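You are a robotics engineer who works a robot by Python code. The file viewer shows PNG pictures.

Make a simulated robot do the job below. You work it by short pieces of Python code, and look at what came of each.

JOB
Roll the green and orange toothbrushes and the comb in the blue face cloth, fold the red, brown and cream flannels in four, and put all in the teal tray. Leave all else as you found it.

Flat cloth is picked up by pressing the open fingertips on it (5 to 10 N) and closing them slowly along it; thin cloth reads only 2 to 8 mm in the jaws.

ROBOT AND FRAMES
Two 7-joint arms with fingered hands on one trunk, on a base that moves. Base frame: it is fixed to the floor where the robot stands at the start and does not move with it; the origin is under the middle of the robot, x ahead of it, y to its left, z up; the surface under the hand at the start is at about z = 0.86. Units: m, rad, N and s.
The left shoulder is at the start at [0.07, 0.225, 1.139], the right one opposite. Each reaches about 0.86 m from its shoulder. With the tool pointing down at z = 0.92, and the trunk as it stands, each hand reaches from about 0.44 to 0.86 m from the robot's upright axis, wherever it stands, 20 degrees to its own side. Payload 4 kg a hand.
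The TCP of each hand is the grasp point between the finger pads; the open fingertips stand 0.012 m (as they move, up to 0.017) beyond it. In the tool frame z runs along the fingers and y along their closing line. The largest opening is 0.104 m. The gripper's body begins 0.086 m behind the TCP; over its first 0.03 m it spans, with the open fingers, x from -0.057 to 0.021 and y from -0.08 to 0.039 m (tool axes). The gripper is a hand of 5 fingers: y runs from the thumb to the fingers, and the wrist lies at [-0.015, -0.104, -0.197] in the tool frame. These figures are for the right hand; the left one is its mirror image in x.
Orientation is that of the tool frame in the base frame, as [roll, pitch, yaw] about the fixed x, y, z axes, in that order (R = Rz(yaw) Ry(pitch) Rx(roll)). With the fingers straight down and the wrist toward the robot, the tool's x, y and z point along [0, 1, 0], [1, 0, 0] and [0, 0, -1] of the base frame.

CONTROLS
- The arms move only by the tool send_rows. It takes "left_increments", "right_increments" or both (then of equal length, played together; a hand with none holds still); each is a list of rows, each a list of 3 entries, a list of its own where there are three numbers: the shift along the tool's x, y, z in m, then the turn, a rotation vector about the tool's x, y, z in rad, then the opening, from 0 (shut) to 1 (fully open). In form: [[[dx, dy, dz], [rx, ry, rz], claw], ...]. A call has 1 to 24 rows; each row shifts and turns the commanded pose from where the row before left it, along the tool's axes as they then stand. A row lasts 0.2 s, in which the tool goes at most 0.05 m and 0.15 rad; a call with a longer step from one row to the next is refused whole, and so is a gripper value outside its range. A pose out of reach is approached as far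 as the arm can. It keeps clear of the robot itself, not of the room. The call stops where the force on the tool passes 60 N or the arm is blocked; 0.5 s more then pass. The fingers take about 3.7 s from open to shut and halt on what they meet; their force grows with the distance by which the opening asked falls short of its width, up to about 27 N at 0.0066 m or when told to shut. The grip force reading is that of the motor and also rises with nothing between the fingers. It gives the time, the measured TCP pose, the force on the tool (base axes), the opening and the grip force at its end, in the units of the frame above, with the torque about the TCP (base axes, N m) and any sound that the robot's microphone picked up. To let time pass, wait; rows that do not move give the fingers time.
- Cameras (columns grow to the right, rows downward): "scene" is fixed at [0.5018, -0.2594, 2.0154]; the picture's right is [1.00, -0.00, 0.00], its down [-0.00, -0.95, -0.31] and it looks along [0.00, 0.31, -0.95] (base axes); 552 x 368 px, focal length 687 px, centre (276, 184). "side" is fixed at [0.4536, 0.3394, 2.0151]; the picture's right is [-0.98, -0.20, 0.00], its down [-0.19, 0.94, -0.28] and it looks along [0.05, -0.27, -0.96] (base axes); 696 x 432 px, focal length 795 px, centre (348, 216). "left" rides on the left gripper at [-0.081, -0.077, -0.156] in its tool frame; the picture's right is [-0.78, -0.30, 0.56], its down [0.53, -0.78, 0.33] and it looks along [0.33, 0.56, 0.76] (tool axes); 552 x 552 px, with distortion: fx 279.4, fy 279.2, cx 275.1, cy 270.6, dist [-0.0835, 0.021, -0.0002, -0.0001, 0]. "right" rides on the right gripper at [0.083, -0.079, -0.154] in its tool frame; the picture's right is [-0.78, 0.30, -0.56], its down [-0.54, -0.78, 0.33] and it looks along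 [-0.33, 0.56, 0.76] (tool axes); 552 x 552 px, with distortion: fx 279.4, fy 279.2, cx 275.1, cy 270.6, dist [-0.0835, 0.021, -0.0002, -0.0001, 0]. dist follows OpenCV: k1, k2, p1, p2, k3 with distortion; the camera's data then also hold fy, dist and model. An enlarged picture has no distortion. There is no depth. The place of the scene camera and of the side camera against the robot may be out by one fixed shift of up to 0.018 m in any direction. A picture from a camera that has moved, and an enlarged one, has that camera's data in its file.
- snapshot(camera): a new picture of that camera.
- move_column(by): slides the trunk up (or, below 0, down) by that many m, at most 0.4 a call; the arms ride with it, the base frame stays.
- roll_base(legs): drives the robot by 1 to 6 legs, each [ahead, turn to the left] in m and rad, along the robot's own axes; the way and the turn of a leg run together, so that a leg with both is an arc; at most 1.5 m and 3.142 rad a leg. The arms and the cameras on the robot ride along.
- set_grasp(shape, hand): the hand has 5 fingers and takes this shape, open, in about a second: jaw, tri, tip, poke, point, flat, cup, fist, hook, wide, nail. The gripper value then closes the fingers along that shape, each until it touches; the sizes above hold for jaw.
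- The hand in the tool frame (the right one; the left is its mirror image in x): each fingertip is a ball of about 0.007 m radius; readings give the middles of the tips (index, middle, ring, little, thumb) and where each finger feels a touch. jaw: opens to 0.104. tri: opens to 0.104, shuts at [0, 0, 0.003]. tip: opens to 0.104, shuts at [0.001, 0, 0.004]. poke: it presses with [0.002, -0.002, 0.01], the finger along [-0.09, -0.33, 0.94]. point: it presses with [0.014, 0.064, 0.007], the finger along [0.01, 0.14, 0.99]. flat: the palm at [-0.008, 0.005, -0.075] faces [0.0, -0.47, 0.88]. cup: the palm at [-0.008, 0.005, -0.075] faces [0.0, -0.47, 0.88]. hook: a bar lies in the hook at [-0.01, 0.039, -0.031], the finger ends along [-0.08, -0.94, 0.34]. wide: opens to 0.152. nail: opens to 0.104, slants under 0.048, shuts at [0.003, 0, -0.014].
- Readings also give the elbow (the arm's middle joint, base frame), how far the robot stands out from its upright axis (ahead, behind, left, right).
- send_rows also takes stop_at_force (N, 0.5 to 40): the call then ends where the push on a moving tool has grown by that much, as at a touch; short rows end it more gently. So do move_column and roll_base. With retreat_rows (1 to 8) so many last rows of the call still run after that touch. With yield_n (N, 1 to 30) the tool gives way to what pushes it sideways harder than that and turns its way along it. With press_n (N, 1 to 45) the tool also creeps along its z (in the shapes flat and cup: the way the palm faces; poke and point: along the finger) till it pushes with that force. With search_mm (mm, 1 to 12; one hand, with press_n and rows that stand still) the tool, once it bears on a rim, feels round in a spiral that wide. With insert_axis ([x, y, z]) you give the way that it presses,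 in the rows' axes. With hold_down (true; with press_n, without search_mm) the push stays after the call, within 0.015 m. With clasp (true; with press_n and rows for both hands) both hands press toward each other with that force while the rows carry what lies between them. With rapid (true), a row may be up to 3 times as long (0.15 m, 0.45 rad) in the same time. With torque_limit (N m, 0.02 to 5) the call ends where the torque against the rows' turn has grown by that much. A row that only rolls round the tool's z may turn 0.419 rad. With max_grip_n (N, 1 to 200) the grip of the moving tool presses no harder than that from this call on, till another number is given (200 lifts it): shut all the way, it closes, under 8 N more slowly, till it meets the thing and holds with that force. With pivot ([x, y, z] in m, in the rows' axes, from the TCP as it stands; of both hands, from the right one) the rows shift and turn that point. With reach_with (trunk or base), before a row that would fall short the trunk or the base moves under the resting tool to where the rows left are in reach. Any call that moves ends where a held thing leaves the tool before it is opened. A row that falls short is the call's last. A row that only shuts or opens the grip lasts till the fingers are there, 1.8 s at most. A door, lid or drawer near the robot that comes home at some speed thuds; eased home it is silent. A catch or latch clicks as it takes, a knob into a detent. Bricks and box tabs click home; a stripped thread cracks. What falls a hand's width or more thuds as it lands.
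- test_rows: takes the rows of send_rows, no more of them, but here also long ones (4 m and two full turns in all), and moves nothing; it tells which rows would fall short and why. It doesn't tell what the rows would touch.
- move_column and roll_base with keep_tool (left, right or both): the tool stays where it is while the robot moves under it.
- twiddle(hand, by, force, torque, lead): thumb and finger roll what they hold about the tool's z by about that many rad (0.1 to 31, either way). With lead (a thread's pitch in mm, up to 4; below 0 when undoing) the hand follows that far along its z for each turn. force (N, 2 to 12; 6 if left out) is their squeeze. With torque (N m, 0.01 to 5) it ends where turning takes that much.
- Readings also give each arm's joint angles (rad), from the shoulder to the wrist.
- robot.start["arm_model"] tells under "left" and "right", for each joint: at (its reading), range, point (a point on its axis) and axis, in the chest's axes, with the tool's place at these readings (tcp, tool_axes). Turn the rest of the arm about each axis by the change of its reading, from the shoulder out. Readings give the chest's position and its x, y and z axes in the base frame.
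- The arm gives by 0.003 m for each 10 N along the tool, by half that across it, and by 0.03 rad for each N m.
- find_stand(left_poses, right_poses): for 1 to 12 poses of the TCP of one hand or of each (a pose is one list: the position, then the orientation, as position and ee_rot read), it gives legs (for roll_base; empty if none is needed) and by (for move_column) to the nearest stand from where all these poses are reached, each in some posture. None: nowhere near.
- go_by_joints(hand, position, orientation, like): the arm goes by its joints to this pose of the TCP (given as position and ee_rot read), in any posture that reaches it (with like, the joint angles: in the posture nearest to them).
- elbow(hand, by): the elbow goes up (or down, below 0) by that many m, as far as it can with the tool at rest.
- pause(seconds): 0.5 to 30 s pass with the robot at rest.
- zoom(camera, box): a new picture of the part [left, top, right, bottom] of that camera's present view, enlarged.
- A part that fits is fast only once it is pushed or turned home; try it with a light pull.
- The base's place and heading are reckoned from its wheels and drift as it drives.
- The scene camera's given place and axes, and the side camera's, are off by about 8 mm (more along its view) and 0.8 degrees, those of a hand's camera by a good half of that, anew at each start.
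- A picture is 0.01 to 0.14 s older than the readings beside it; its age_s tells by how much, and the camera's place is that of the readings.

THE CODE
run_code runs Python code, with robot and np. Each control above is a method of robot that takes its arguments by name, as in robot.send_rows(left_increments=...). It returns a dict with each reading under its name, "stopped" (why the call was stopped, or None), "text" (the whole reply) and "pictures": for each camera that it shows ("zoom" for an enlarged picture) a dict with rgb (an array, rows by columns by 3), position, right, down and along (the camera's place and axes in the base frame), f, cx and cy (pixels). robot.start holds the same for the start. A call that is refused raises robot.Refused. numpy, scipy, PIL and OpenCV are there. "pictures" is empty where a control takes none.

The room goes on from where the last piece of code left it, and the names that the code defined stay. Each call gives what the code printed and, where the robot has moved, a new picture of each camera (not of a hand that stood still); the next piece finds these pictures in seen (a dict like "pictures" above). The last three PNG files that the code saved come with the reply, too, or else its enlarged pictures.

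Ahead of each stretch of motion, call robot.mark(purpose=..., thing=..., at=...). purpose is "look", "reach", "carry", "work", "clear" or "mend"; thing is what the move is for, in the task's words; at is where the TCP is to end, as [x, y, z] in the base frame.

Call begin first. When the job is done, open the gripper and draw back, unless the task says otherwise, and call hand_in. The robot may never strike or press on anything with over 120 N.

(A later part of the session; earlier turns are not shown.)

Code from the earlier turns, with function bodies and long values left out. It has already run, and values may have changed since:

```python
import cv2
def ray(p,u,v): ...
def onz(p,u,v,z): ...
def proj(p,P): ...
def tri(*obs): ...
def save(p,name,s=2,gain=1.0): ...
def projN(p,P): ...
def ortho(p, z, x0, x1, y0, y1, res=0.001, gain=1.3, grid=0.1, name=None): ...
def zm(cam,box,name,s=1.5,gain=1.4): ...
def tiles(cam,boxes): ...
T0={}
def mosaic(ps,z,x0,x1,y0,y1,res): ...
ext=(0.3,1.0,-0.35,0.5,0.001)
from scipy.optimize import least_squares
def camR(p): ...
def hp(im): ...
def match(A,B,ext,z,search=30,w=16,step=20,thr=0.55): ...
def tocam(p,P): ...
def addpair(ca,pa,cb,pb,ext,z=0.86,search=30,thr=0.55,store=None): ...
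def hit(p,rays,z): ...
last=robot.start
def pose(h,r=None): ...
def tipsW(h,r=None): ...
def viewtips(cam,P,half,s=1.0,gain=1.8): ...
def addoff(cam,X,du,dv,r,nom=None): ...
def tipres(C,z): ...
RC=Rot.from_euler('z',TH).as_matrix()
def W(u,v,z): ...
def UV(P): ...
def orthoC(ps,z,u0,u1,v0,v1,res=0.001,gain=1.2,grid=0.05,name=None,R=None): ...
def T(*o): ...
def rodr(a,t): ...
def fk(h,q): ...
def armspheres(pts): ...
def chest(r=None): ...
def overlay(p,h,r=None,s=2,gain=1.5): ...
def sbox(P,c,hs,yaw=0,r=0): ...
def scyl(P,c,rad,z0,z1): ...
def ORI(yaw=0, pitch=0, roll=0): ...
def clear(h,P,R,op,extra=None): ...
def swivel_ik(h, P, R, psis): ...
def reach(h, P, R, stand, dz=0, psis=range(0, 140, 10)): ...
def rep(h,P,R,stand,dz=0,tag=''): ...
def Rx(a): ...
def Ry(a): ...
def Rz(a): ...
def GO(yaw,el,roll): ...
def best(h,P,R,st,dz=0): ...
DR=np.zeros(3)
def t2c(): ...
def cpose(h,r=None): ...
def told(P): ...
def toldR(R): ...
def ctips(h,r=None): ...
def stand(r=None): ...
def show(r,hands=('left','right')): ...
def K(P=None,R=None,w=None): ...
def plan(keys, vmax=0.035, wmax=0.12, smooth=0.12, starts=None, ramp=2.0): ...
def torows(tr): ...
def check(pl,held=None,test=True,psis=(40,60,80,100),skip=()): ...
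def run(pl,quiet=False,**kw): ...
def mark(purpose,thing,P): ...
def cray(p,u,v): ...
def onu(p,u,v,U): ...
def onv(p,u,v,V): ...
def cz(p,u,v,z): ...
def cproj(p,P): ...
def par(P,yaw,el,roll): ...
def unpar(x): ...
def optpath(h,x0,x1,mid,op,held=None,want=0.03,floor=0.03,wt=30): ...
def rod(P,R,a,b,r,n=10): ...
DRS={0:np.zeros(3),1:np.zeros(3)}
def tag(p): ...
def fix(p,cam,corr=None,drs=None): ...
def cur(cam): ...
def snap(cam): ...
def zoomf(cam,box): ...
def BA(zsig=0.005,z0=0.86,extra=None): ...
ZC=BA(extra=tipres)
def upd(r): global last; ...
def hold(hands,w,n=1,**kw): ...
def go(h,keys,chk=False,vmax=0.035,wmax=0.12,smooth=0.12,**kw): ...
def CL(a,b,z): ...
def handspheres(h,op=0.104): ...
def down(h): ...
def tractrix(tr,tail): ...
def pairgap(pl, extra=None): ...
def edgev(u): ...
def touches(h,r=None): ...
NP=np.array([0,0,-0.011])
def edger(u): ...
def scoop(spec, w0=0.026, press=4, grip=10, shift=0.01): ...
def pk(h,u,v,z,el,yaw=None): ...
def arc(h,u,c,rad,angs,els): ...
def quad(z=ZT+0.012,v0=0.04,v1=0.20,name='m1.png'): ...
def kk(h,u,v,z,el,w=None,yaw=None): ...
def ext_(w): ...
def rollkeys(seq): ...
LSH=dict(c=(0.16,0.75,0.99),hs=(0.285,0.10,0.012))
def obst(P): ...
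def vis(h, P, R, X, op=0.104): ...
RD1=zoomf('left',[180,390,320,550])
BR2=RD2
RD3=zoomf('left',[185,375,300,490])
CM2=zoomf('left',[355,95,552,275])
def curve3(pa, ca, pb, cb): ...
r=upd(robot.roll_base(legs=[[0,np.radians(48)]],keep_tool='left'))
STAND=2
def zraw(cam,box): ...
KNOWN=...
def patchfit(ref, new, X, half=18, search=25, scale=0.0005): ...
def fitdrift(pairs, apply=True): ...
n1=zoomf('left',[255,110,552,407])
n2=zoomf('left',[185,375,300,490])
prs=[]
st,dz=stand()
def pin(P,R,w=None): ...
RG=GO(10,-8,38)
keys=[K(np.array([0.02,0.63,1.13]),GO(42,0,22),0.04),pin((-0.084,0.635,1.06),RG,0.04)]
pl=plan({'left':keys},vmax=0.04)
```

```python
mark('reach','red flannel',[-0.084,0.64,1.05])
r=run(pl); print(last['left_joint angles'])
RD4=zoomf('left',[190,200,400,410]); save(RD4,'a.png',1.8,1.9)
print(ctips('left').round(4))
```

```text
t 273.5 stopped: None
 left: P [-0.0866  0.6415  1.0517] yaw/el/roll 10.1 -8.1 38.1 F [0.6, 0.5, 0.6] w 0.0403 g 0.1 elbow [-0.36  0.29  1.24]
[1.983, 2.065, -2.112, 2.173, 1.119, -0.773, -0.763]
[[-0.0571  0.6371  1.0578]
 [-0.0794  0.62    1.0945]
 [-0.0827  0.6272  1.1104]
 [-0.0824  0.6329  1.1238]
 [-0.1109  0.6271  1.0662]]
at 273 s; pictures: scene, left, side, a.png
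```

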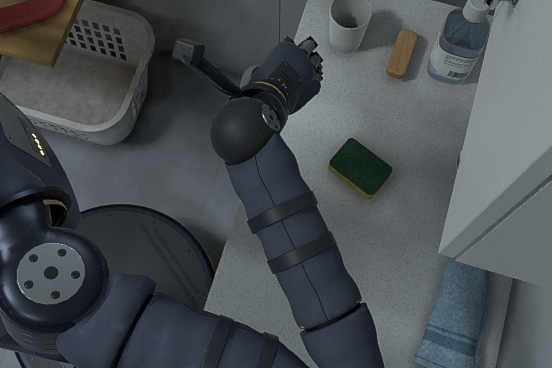

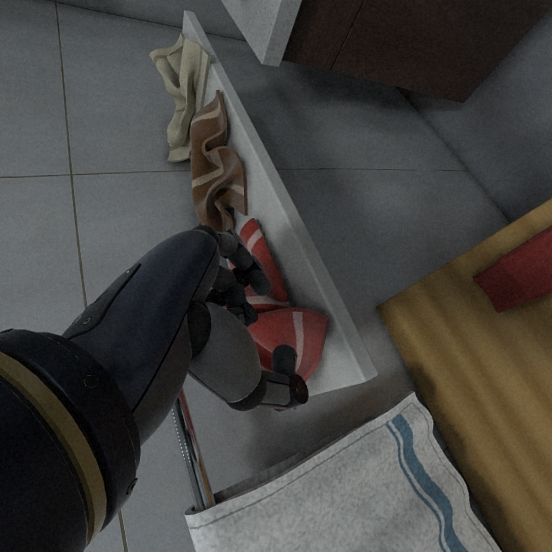

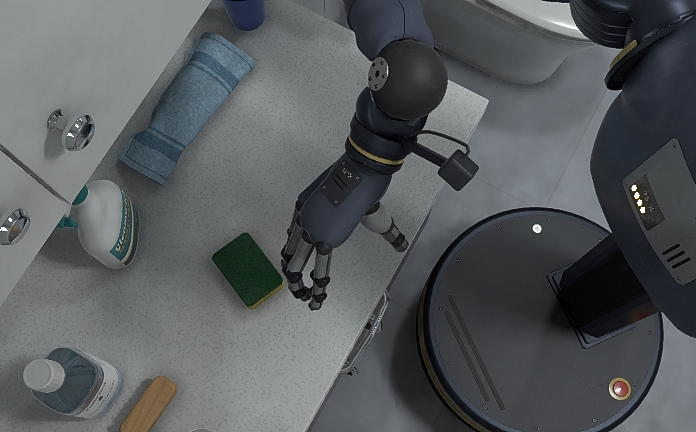

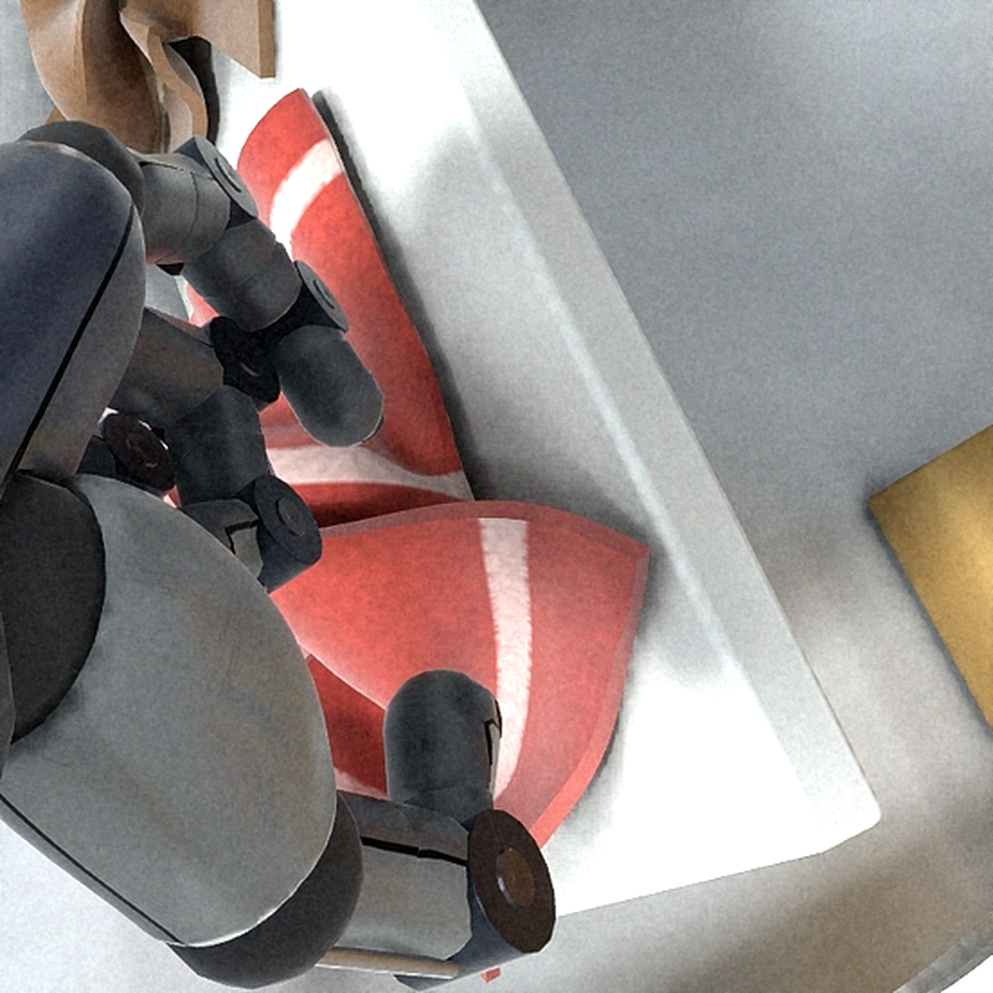

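```python
tipR=T((RD4,641/1.8,552/1.8),(RD3,566/1.6,706/1.6),(RD1,583/1.8,908/1.8)); print('tip top',tipR)
ca=np.array([(641,552),(600,538),(565,526),(528,519),(480,517),(430,519),(380,530)])/1.8
cb=np.array([(566,706),(566,640),(560,590),(545,540),(510,495),(462,465),(420,420),(385,365),(366,300),(364,240)])/1.6
E1=curve3(RD4,ca,RD3,cb); print(E1.round(4))
ca=np.array([(637,590),(625,650),(610,700),(585,760),(550,805)])/1.8
cb=np.array([(566,706),(520,652),(470,606),(420,574),(360,535),(290,482),(220,420),(170,350),(132,278)])/1.6
E2=curve3(RD4,ca,RD3,cb); print(E2.round(4))
```

```text
tip top (array([-0.0912,  0.6514,  1.0067]), [0.0006, 0.0007, 0.0005])
[[-0.0911  0.6519  1.0062  0.0011]
 [-0.0857  0.655   1.0103  0.    ]
 [-0.0806  0.6604  1.0125  0.    ]
 [-0.0761  0.6662  1.0157  0.    ]
 [-0.0717  0.6722  1.0216  0.    ]
 [-0.0684  0.6765  1.0294  0.0001]
 [-0.067   0.68    1.0385  0.    ]]
[[-0.0958  0.659   1.0048  0.    ]
 [-0.1037  0.6723  1.0037  0.0001]
 [-0.1105  0.6831  1.0045  0.0001]
 [-0.1186  0.6953  1.0078  0.0001]
 [-0.1238  0.7057  1.0133  0.0001]]
at 273 s; pictures: none, as the robot has not moved
```

```python
def tk(h,C,R,w=None):   # keyframe by the point midway between the tips' centres
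    return K(np.array(C,float)-R@np.array([0.002 if h=='right' else -0.002,0,-0.0143]),R,w)
RG=GO(-35,-6,30); C0=np.array([-0.083,0.6646,1.0118]); inw=-RG[:,1].copy(); inw[2]=0
keys=[tk('left',C0+np.array([0.001,-0.006,0.022]),GO(-30,-6,31),0.026),tk('left',C0,RG,0.026)]
pl=plan({'left':keys},vmax=0.012,wmax=0.14,smooth=0.06); check(pl)
P,R,_=keys[-1]; hs=handspheres('left',0.026); Cw=hs[:,:3]@R.T+P
print(np.c_[Cw,hs[:,3]][Cw[:,2]-hs[:,3]<1.05].round(3))
```

```text
left 9 rows; hand {'lshelf': (0.001, 9)} low 0.1419 arm {} joint margin 0.34
  test: every row is in reach
left fingertips at the last pose, as now bent (base frame): [[0.137, 0.638, 1.009], [0.115, 0.654, 1.046], [0.121, 0.662, 1.061], [0.127, 0.666, 1.073], [0.103, 0.68, 1.016]]
[[-0.075  0.612  1.056  0.011]
 [-0.061  0.618  1.042  0.01 ]
 [-0.048  0.624  1.029  0.01 ]
 [-0.051  0.633  1.021  0.008]
 [-0.054  0.642  1.013  0.008]
 [-0.067  0.653  1.009  0.007]
 [-0.059  0.64   1.044  0.01 ]
 [-0.057  0.649  1.03   0.01 ]
 [-0.074  0.659  1.034  0.009]
 [-0.088  0.662  1.046  0.008]
 [-0.051  0.649  1.059  0.01 ]
 [-0.049  0.657  1.046  0.01 ]
 [-0.066  0.668  1.05   0.009]
 [-0.12   0.661  1.056  0.018]
 [-0.121  0.674  1.04   0.012]
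 [-0.119  0.686  1.023  0.01 ]
 [-0.099  0.676  1.014  0.007]]
at 273 s; pictures: scene, side
```

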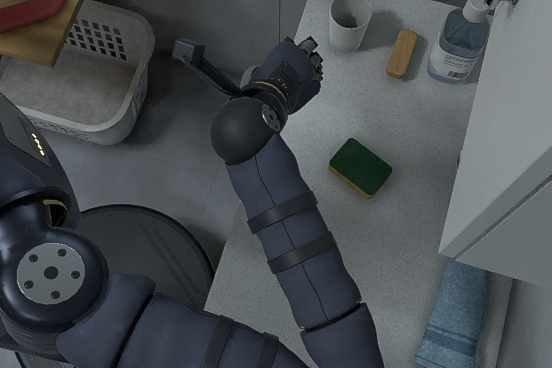

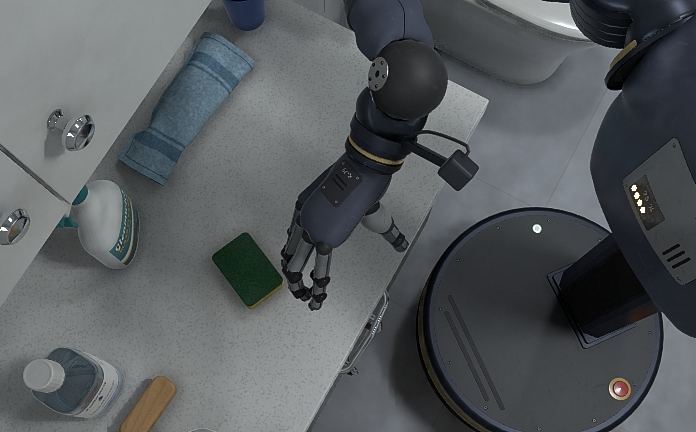

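```python
mark('reach','red flannel',keys[-1][0])
r=run(pl,stop_at_force=7)
a=zoomf('left',[210,240,350,380]); save(a,'a.png',1.4,1.9)
P,R=cpose('left'); tr=[(P,R,0.026/0.104)]
for w in (0.02,0.014,0.008,0,0,0): tr.append((P+inw*min(0.007,(0.026-w)/2.5),R,w/0.104))
r=run({'left':tr},max_grip_n=12); touches('left')
b=zoomf('left',[210,240,350,380]); save(b,'b.png',1.4,1.9)
```

```text
t 276.6 stopped: None
 left: P [-0.078   0.6725  1.0005] yaw/el/roll -35.2 -5.7 30.0 F [-0.6, -1.6, -1.6] w 0.027 g 0.0 elbow [-0.33  0.38  1.28]
t 279.5 stopped: None
 left: P [-0.0841  0.6765  1.0005] yaw/el/roll -35.1 -5.7 30.0 F [-1.0, -1.8, 0.5] w 0.0 g 12.4 elbow [-0.32  0.39  1.29]
at 279 s; pictures: scene, left, side, a.png, b.png
```

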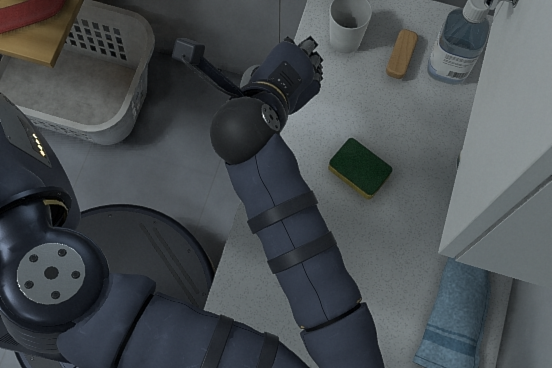

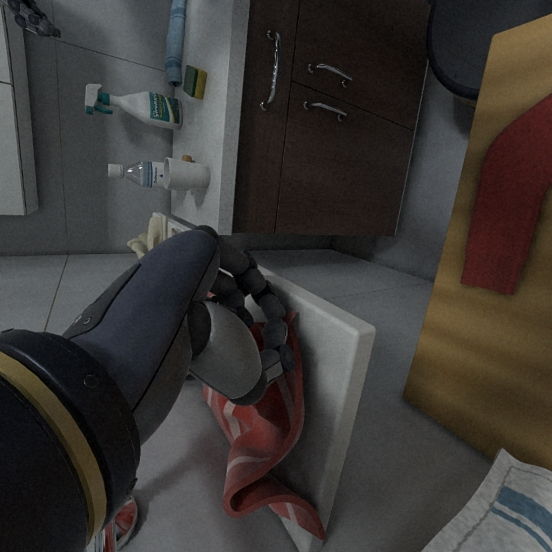

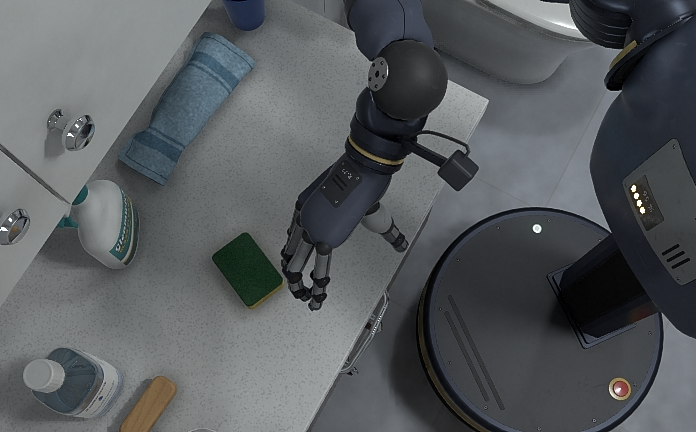

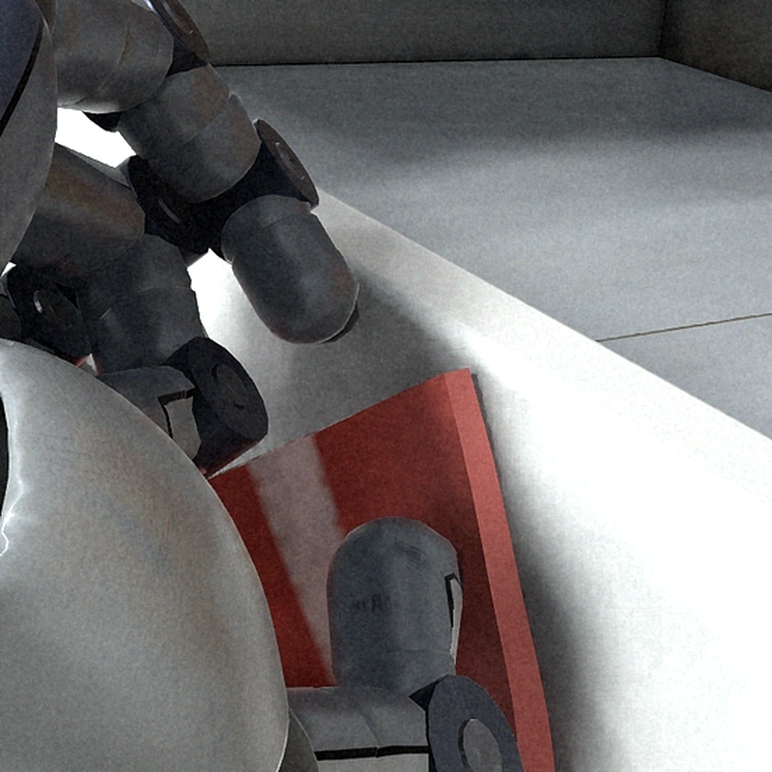

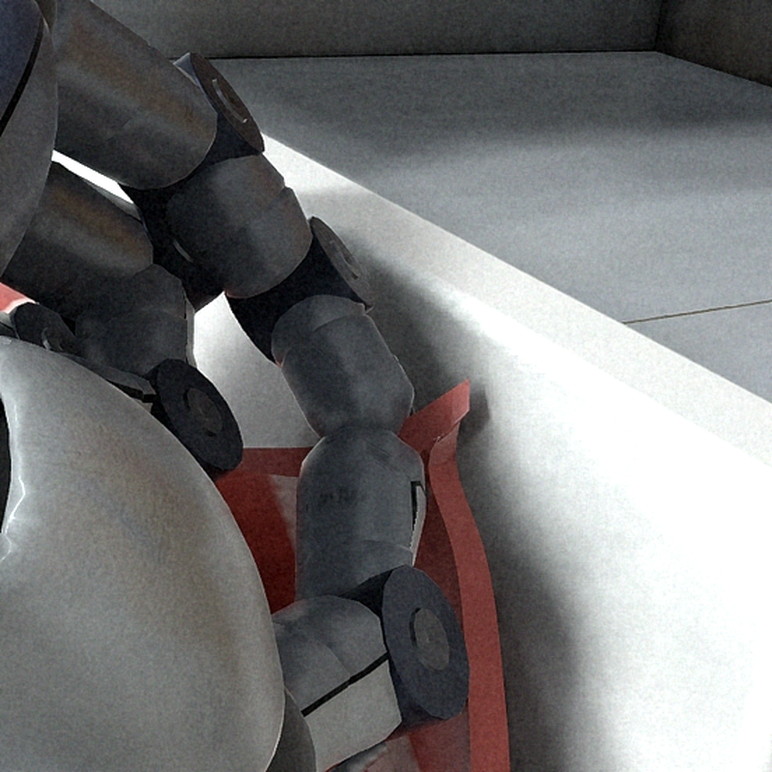

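```python
mark('carry','red flannel',[0.0,0.52,1.25])
P,R=cpose('left')
r=go('left',[K(P+np.array([0.008,0.012,0.06]),GO(-25,-4,24))],vmax=0.02)
b=zoomf('left',[180,220,460,500]); save(b,'b.png',1.6,1.9)
```

```text
t 281.2 stopped: None
 left: P [-0.0763  0.6884  1.0604] yaw/el/roll -25.3 -4.2 24.0 F [-1.4, -2.5, -0.9] w 0.0 g 12.1 elbow [-0.32  0.39  1.29]
at 282 s; pictures: scene, left, side, b.png
```

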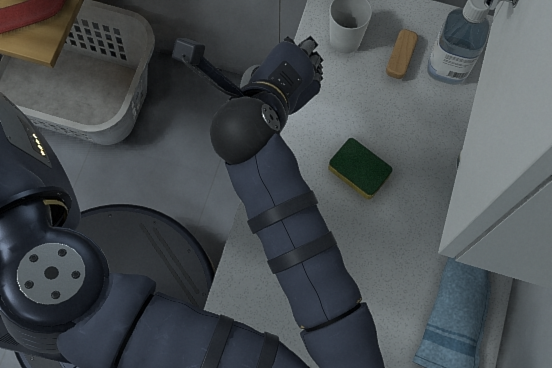

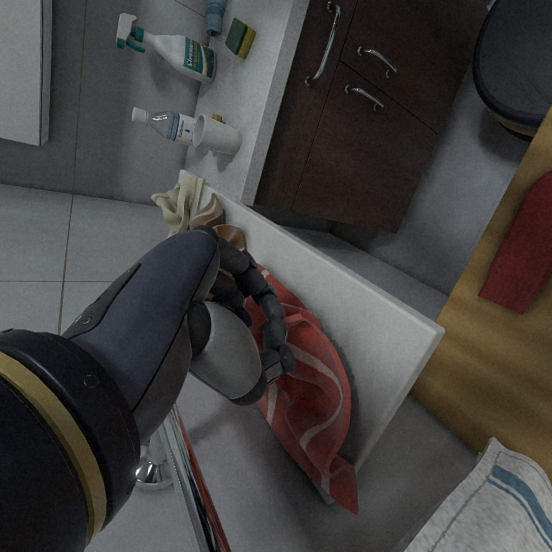

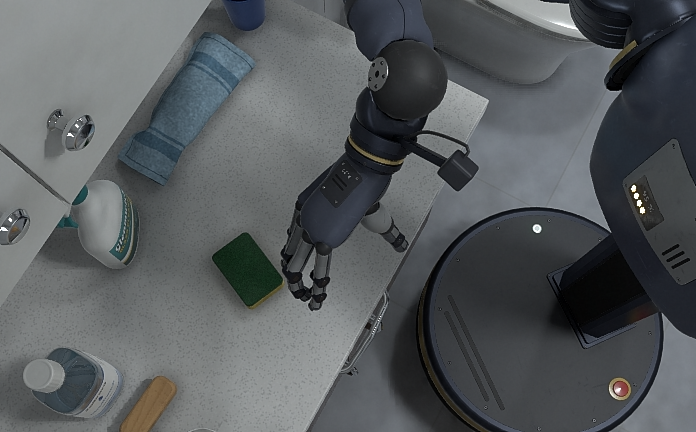

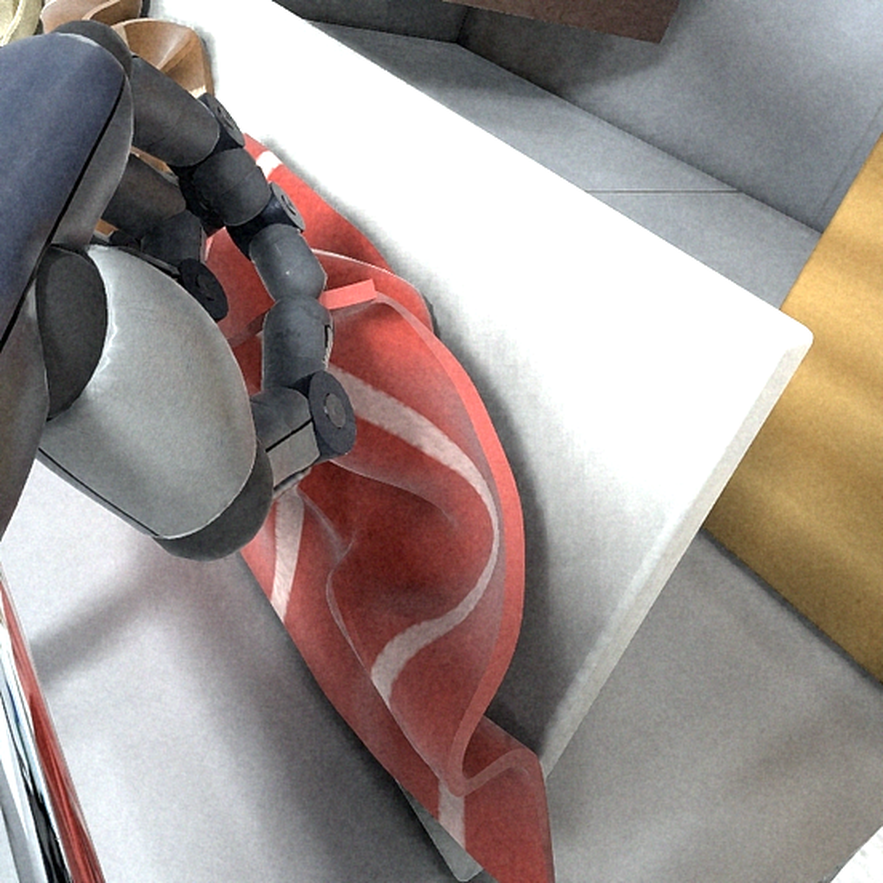

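```python
keys=[K(np.array([-0.05,0.71,1.18]),GO(0,0,12)),K(np.array([-0.035,0.67,1.28]),GO(20,5,6)),K(np.array([0.02,0.58,1.28]),GO(35,5,0)),K(np.array([0.15,0.53,1.26]),GO(42,5,0))]
pl=plan({'left':keys},vmax=0.035); check(pl); pairgap(pl)
```

```text
left 17 rows; hand {} low 0.2043 arm {} joint margin 0.22
  test: every row is in reach
left fingertips at the last pose, as now bent (base frame): [[0.307, 0.459, 1.273], [0.294, 0.466, 1.319], [0.284, 0.48, 1.326], [0.277, 0.49, 1.329], [0.295, 0.457, 1.274]]
hand gap 0.259 at row 17
at 282 s; pictures: scene, side
```

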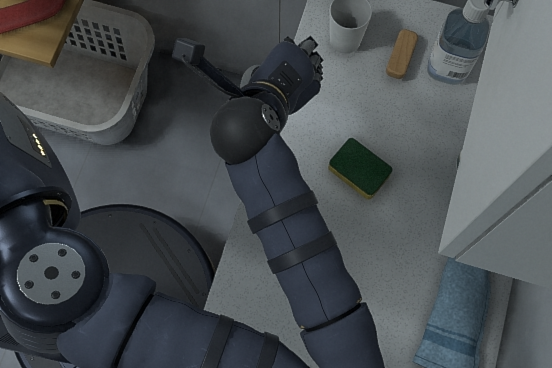

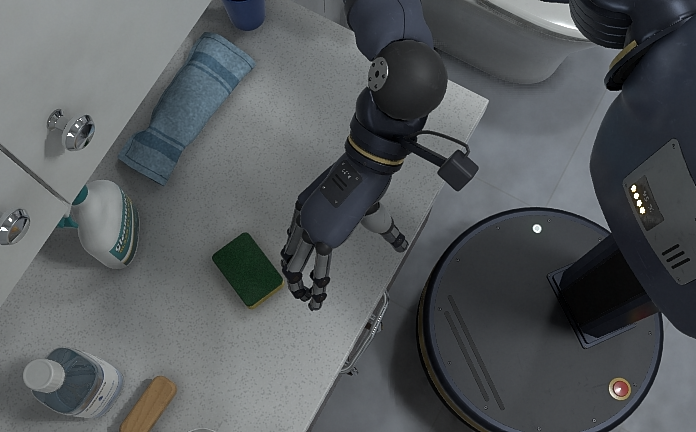

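```python
r=run(pl); print(last['left_joint angles'])
a=zoomf('right',[0,0,280,420]); save(a,'a.png',1.6,1.6)
b=zoomf('scene',[130,0,330,133]); save(b,'b.png',1.6,1.4)
```

```text
t 285.5 stopped: None
 left: P [0.1505 0.531  1.2599] yaw/el/roll 42.0 4.9 0.1 F [0.1, -0.1, 1.0] w 0.0 g 12.1 elbow [-0.25  0.47  1.36]
[2.107, 1.337, -1.62, 2.292, 1.456, -1.326, 0.815]
at 287 s; pictures: scene, left, side, a.png, b.png
```

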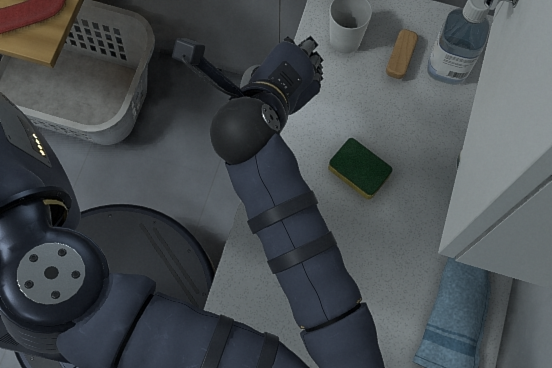

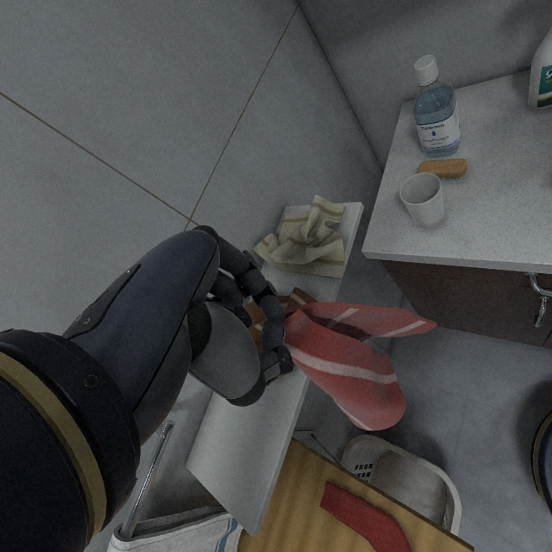

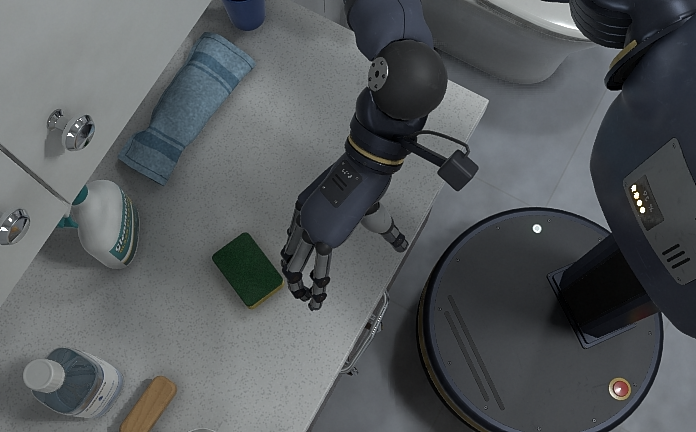

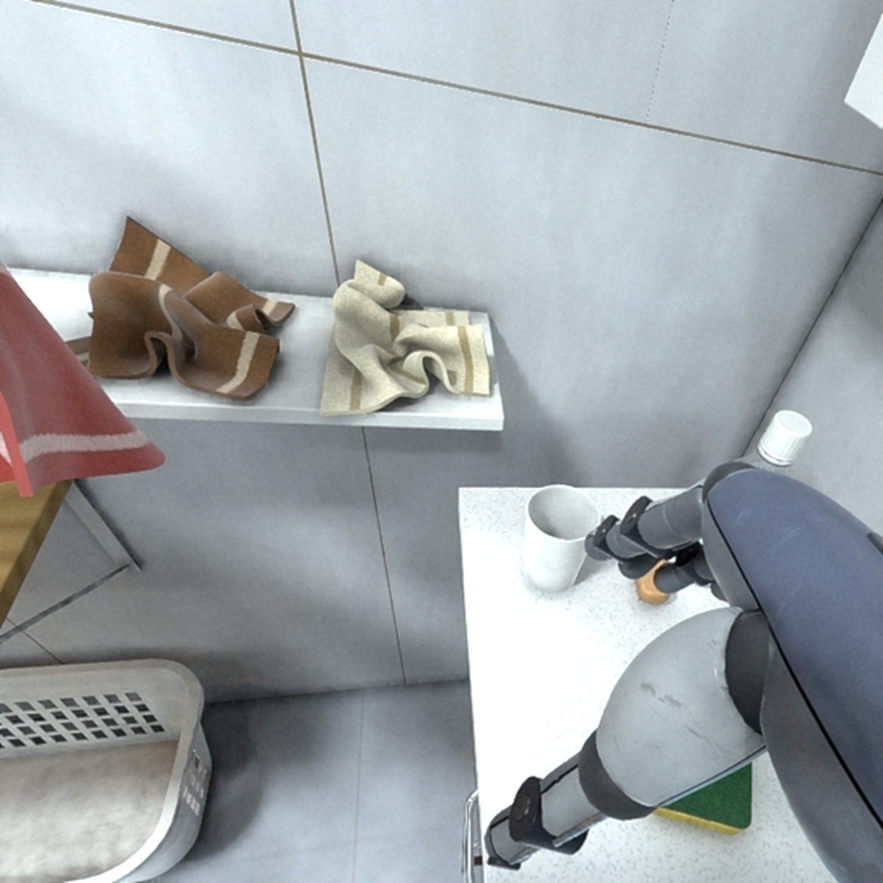

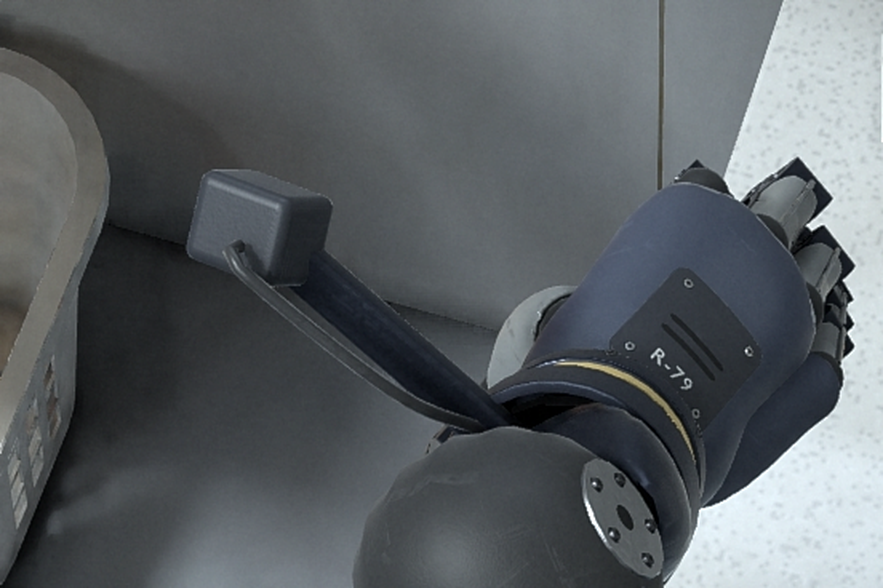

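```python
mark('carry','red flannel',[0.507,0.325,1.26])
r=upd(robot.roll_base(legs=[[0,np.radians(-47)]])); show(r)
STAND=3; DRS[3]=DRS[1].copy(); DR[:]=DRS[3]
print(stand())
```

```text
t 291.1 stopped: None
 left: P [0.5127 0.3171 1.2599] yaw/el/roll -5.8 5.0 -0.1 F [-0.1, -0.2, 1.7] w 0.0 g 12.1 elbow [0.2  0.57 1.36]
 right: P [ 0.5171 -0.0394  1.1704] yaw/el/roll 13.8 4.7 24.6 F [0.7, -1.1, -0.8] w 0.0973 g 0.1 elbow [ 0.38 -0.46  1.27]
((np.float64(0.09176125651550679), np.float64(0.01935148344518585), np.float64(4.924351930118271)), np.float64(0.1716000000000002))
at 291 s; pictures: scene, right, left, side
```

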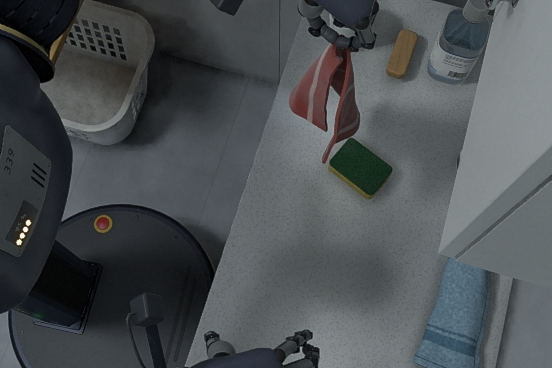

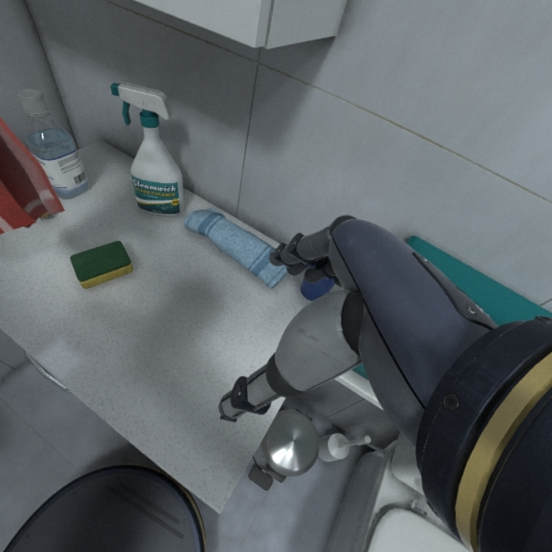

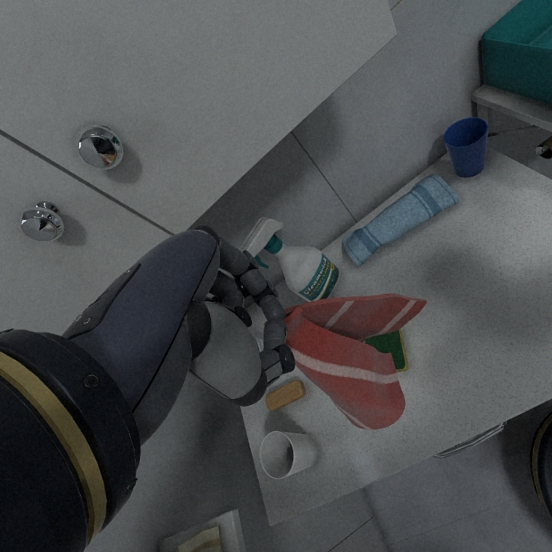

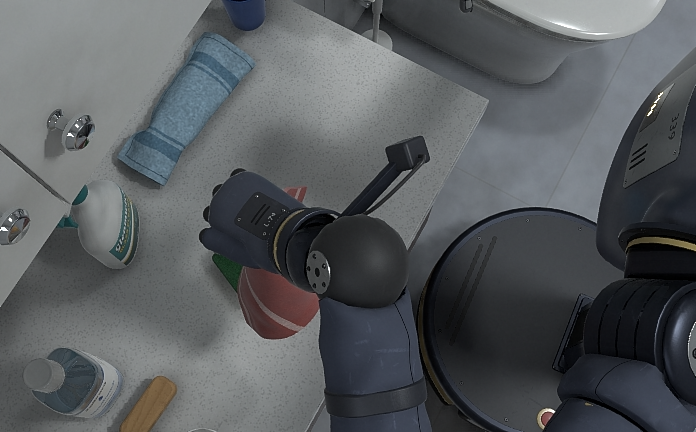

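```python
print(ext)
def refit(views,refs=('side','scene'),search=24):
    prs=[]
    for p in views:
        for ref in refs:
            m=match(mosaic([fix(q,ref) for q in T0[ref]],ZC,*ext),mosaic([p],ZC,*ext),ext,ZC,search,thr=0.6)
            if len(m)<3: continue
            d=m[:,3:5]-m[:,:2]; ok=np.linalg.norm(d-np.median(d,0),axis=1)<0.003; m=m[ok]
            print(ref,len(m),np.median(d,0).round(4))
            prs+=[(UV(x[:3]),UV(x[3:6])) for x in m[::max(1,len(m)//12)]]
    return fitdrift(prs) if prs else None
import io,contextlib
v1=zoomf('right',[0,200,300,500]); v2=zoomf('left',[300,150,552,480])
x=refit([v1,v2]); print(DR,stand())
a=zoomf('scene',[250,20,400,180]); save(a,'a.png',1.8,1.4); HS=a
b=zoomf('left',[260,260,450,450]); save(b,'b.png',1.5,1.7); HL=b
c=zoomf('right',[0,100,140,260]); save(c,'c.png',1.5,1.6); HR=c
```

```text
(0.3, 1.0, -0.35, 0.5, 0.001)
side 100 [0.0011 0.0001]
scene 127 [ 0.001 -0.   ]
side 75 [-0.0016 -0.0008]
scene 91 [-0.0016 -0.0009]
drift fix [-0.0001  0.0009 -0.0009] resid [ 0.0016  0.0012  0.0014  0.001   0.0013  0.001   0.0013  0.0009  0.0017
  0.0009  0.0011  0.0006  0.0012  0.0008  0.001   0.0005  0.001   0.0005
  0.001   0.0008  0.0009  0.0008  0.0009  0.0009  0.0009  0.0009  0.0016
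  0.0013  0.0015  0.0011  0.0014  0.001   0.0013  0.0011  0.0011  0.0005
  0.001   0.0005  0.001   0.0005  0.0011  0.0008  0.001   0.0007  0.001
  0.0008  0.001   0.0007  0.0009  0.0007  0.0009  0.0008 -0.0019 -0.0015
 -0.0014 -0.0008 -0.0014 -0.0007 -0.0013 -0.0007 -0.0012 -0.0007 -0.0012
 -0.0006 -0.0013 -0.0007 -0.001  -0.0008 -0.001  -0.0007 -0.0009 -0.0009
 -0.0011 -0.0006 -0.0011 -0.0007 -0.001  -0.0007 -0.0013 -0.0009 -0.0013
 -0.0008 -0.0012 -0.0007 -0.0011 -0.0008 -0.0012 -0.0006 -0.0012 -0.0012
 -0.0011 -0.0011 -0.0011 -0.0007 -0.001  -0.001  -0.0009 -0.001  -0.001
 -0.0008 -0.0009 -0.0007 -0.001  -0.0007]
[-0.0014  0.0005  0.003 ] ((np.float64(0.09168744132533897), np.float64(0.020293420682745568), np.float64(4.8733320943357645)), np.float64(0.1716000000000002))
at 296 s; pictures: a.png, b.png, c.png
```

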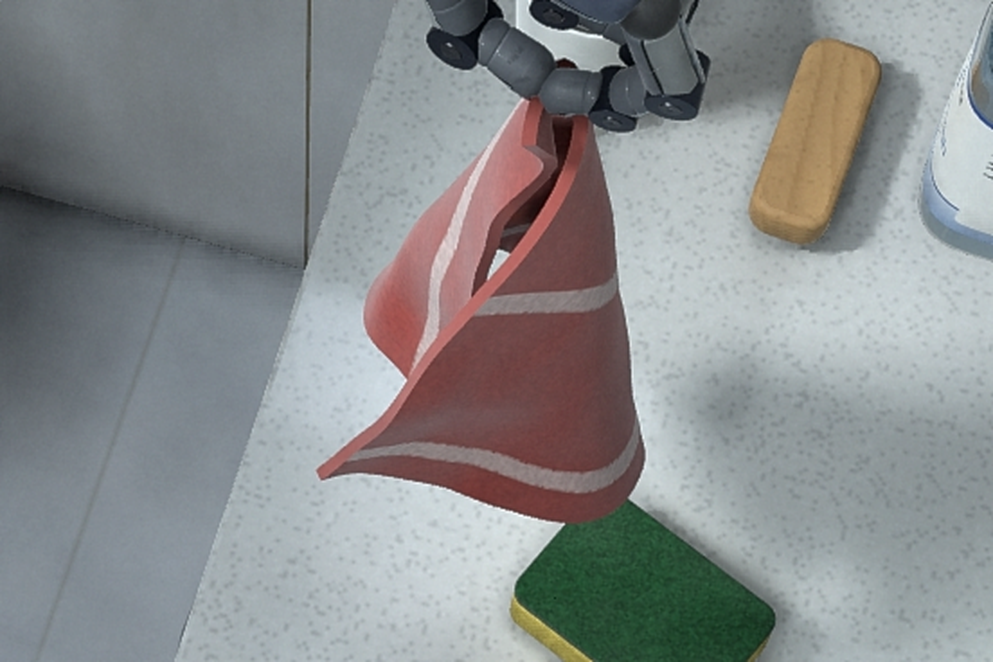

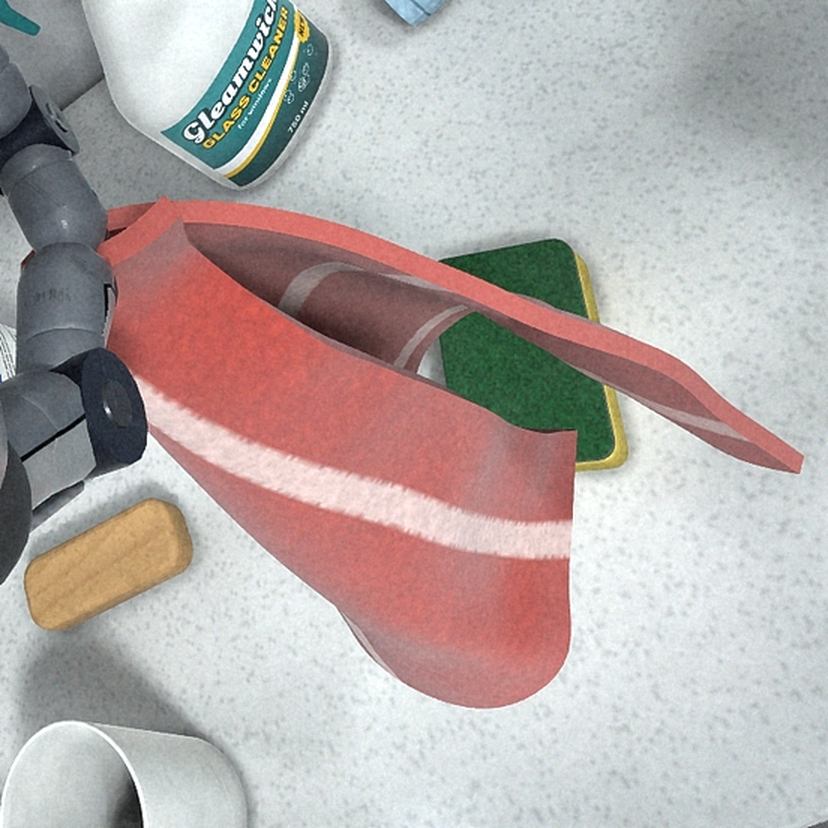

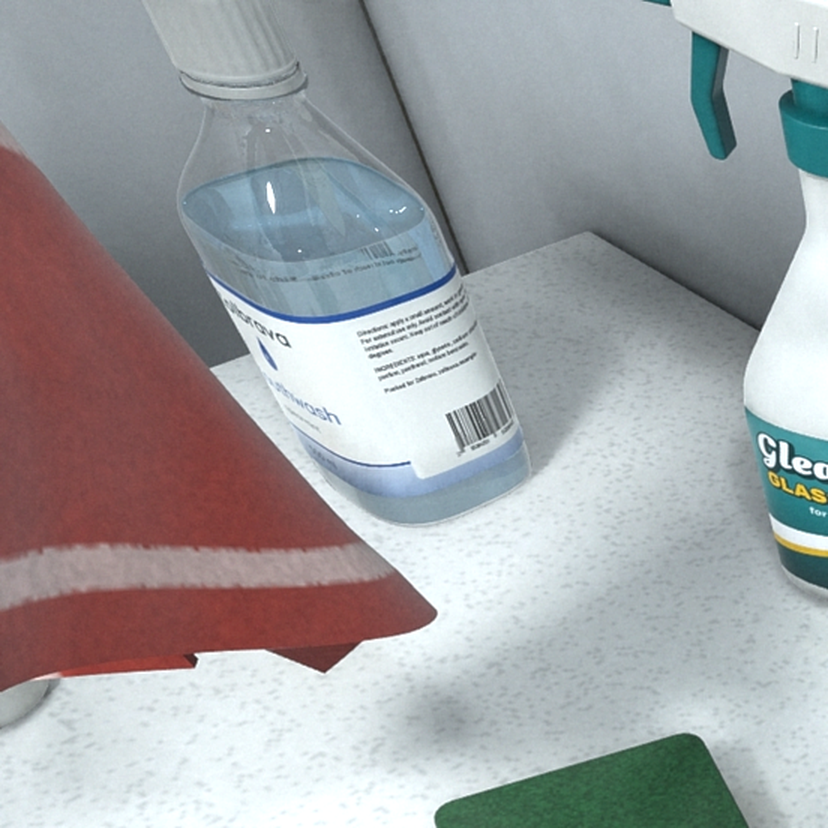

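```python
a=zoomf('scene',[250,20,400,180]); b=zoomf('left',[260,260,450,450]); HS=a; HL=b
save(a,'a.png',1.8,1.4); save(b,'b.png',1.5,1.7)
B=T((HS,322/1.8,473/1.8),(HL,802/1.5,464/1.5)); print('B',B)
ca=np.array([(322,473),(350,448),(380,425),(410,385),(440,345),(480,298),(520,245),(560,185)])/1.8
cb=np.array([(802,464),(750,420),(690,370),(600,335),(500,298),(400,258),(320,228),(240,212),(130,212)])/1.5
print(curve3(HS,ca,HL,cb).round(4))
print(cpose('left')[0])
```

```text
B (array([0.4611, 0.2496, 1.1029]), [0.0013, 0.0013])
[[0.4624 0.2495 1.1051 0.0001]
 [0.471  0.2524 1.1265 0.    ]
 [0.4799 0.256  1.1437 0.    ]
 [0.4869 0.264  1.1632 0.    ]
 [0.4937 0.2719 1.1815 0.0001]
 [0.5028 0.2813 1.2022 0.0001]
 [0.5112 0.2909 1.2247 0.0001]
 [0.5183 0.305  1.2416 0.0002]]
[0.5112 0.321  1.2599]
at 296 s; pictures: a.png, b.png
```

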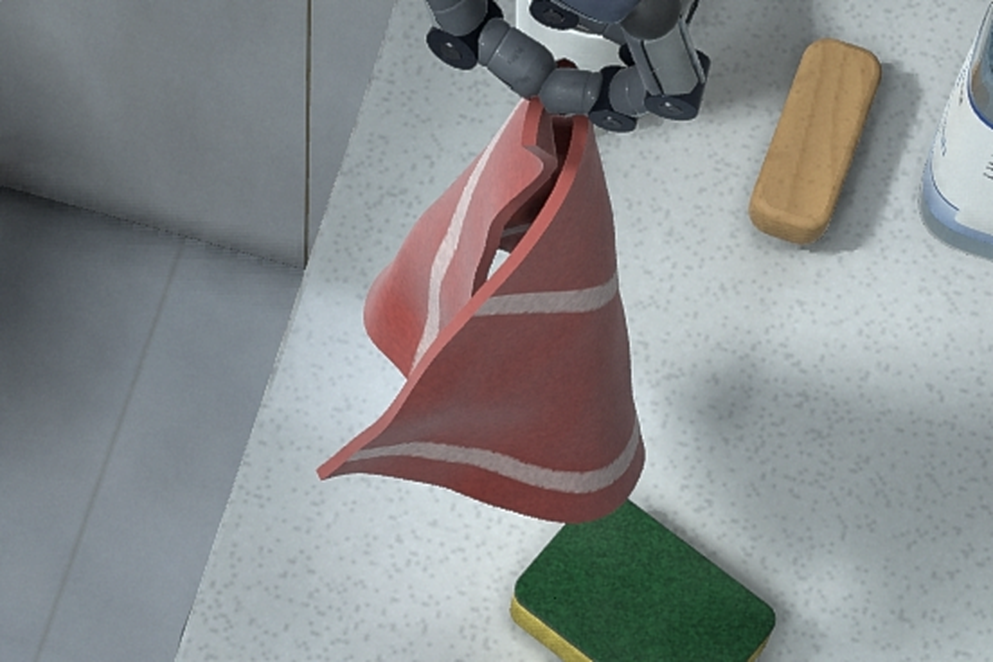

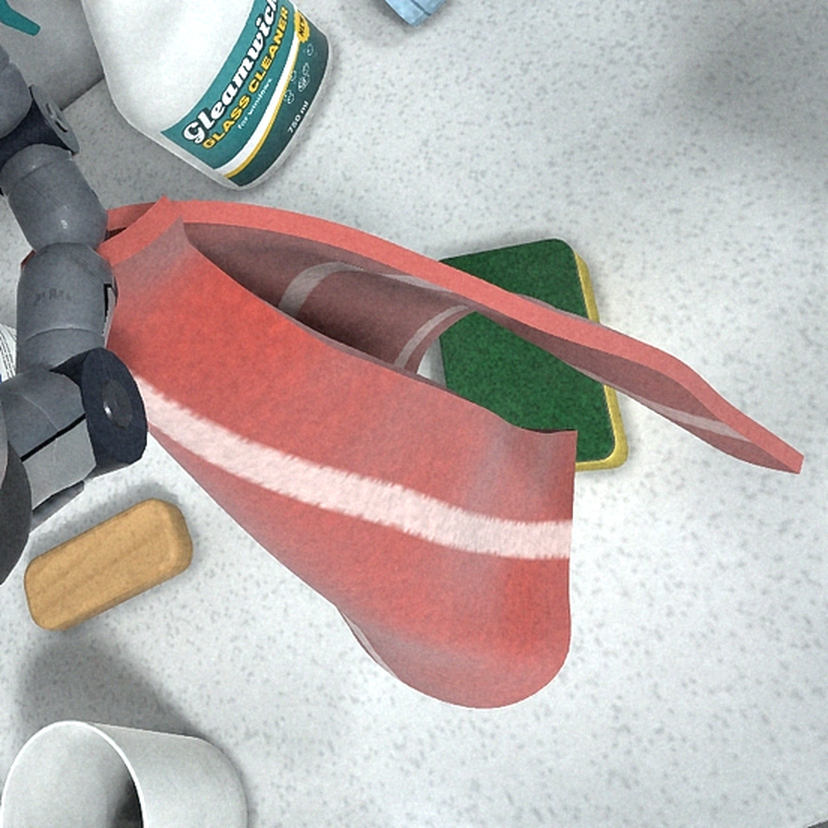

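```python
HR=zoomf('right',[0,100,140,260]); save(HR,'c.png',1.5,1.6)
for px in [(197,667),(325,672)]:
    print(px,T((HL,577/1.5,432/1.5),(HR,px[0]/1.5,px[1]/1.5)))
print('A',T((HL,165/1.5,200/1.5),(HS,528/1.8,148/1.8)))
ca=np.array([(577,432),(540,431),(500,412),(420,378),(340,345),(280,310),(220,265)])/1.5
cb=np.array([(535,152),(545,175),(515,205),(490,240),(475,285),(468,315),(460,350),(455,380)])/1.8
print(curve3(HL,ca,HS,cb).round(4))
s_=zoomf('side',[200,160,360,360]); save(s_,'a.png',1.6,1.4); HD=s_
```

```text
(197, 667) (array([0.5034, 0.2934, 1.0495]), [0.0014, 0.0014])
(325, 672) (array([0.5184, 0.2957, 1.027 ]), [0.0105, 0.0105])
A (array([0.5078, 0.3004, 1.2673]), [0.0005, 0.0005])
[[0.4923 0.2905 1.1064 0.0119]
 [0.4948 0.2959 1.1016 0.0036]
 [0.4962 0.2971 1.1227 0.    ]
 [0.4976 0.3005 1.1673 0.    ]
 [0.5006 0.3046 1.1985 0.    ]
 [0.5054 0.3071 1.2165 0.0001]
 [0.5114 0.3086 1.2334 0.0001]]
at 296 s; pictures: c.png, a.png
```

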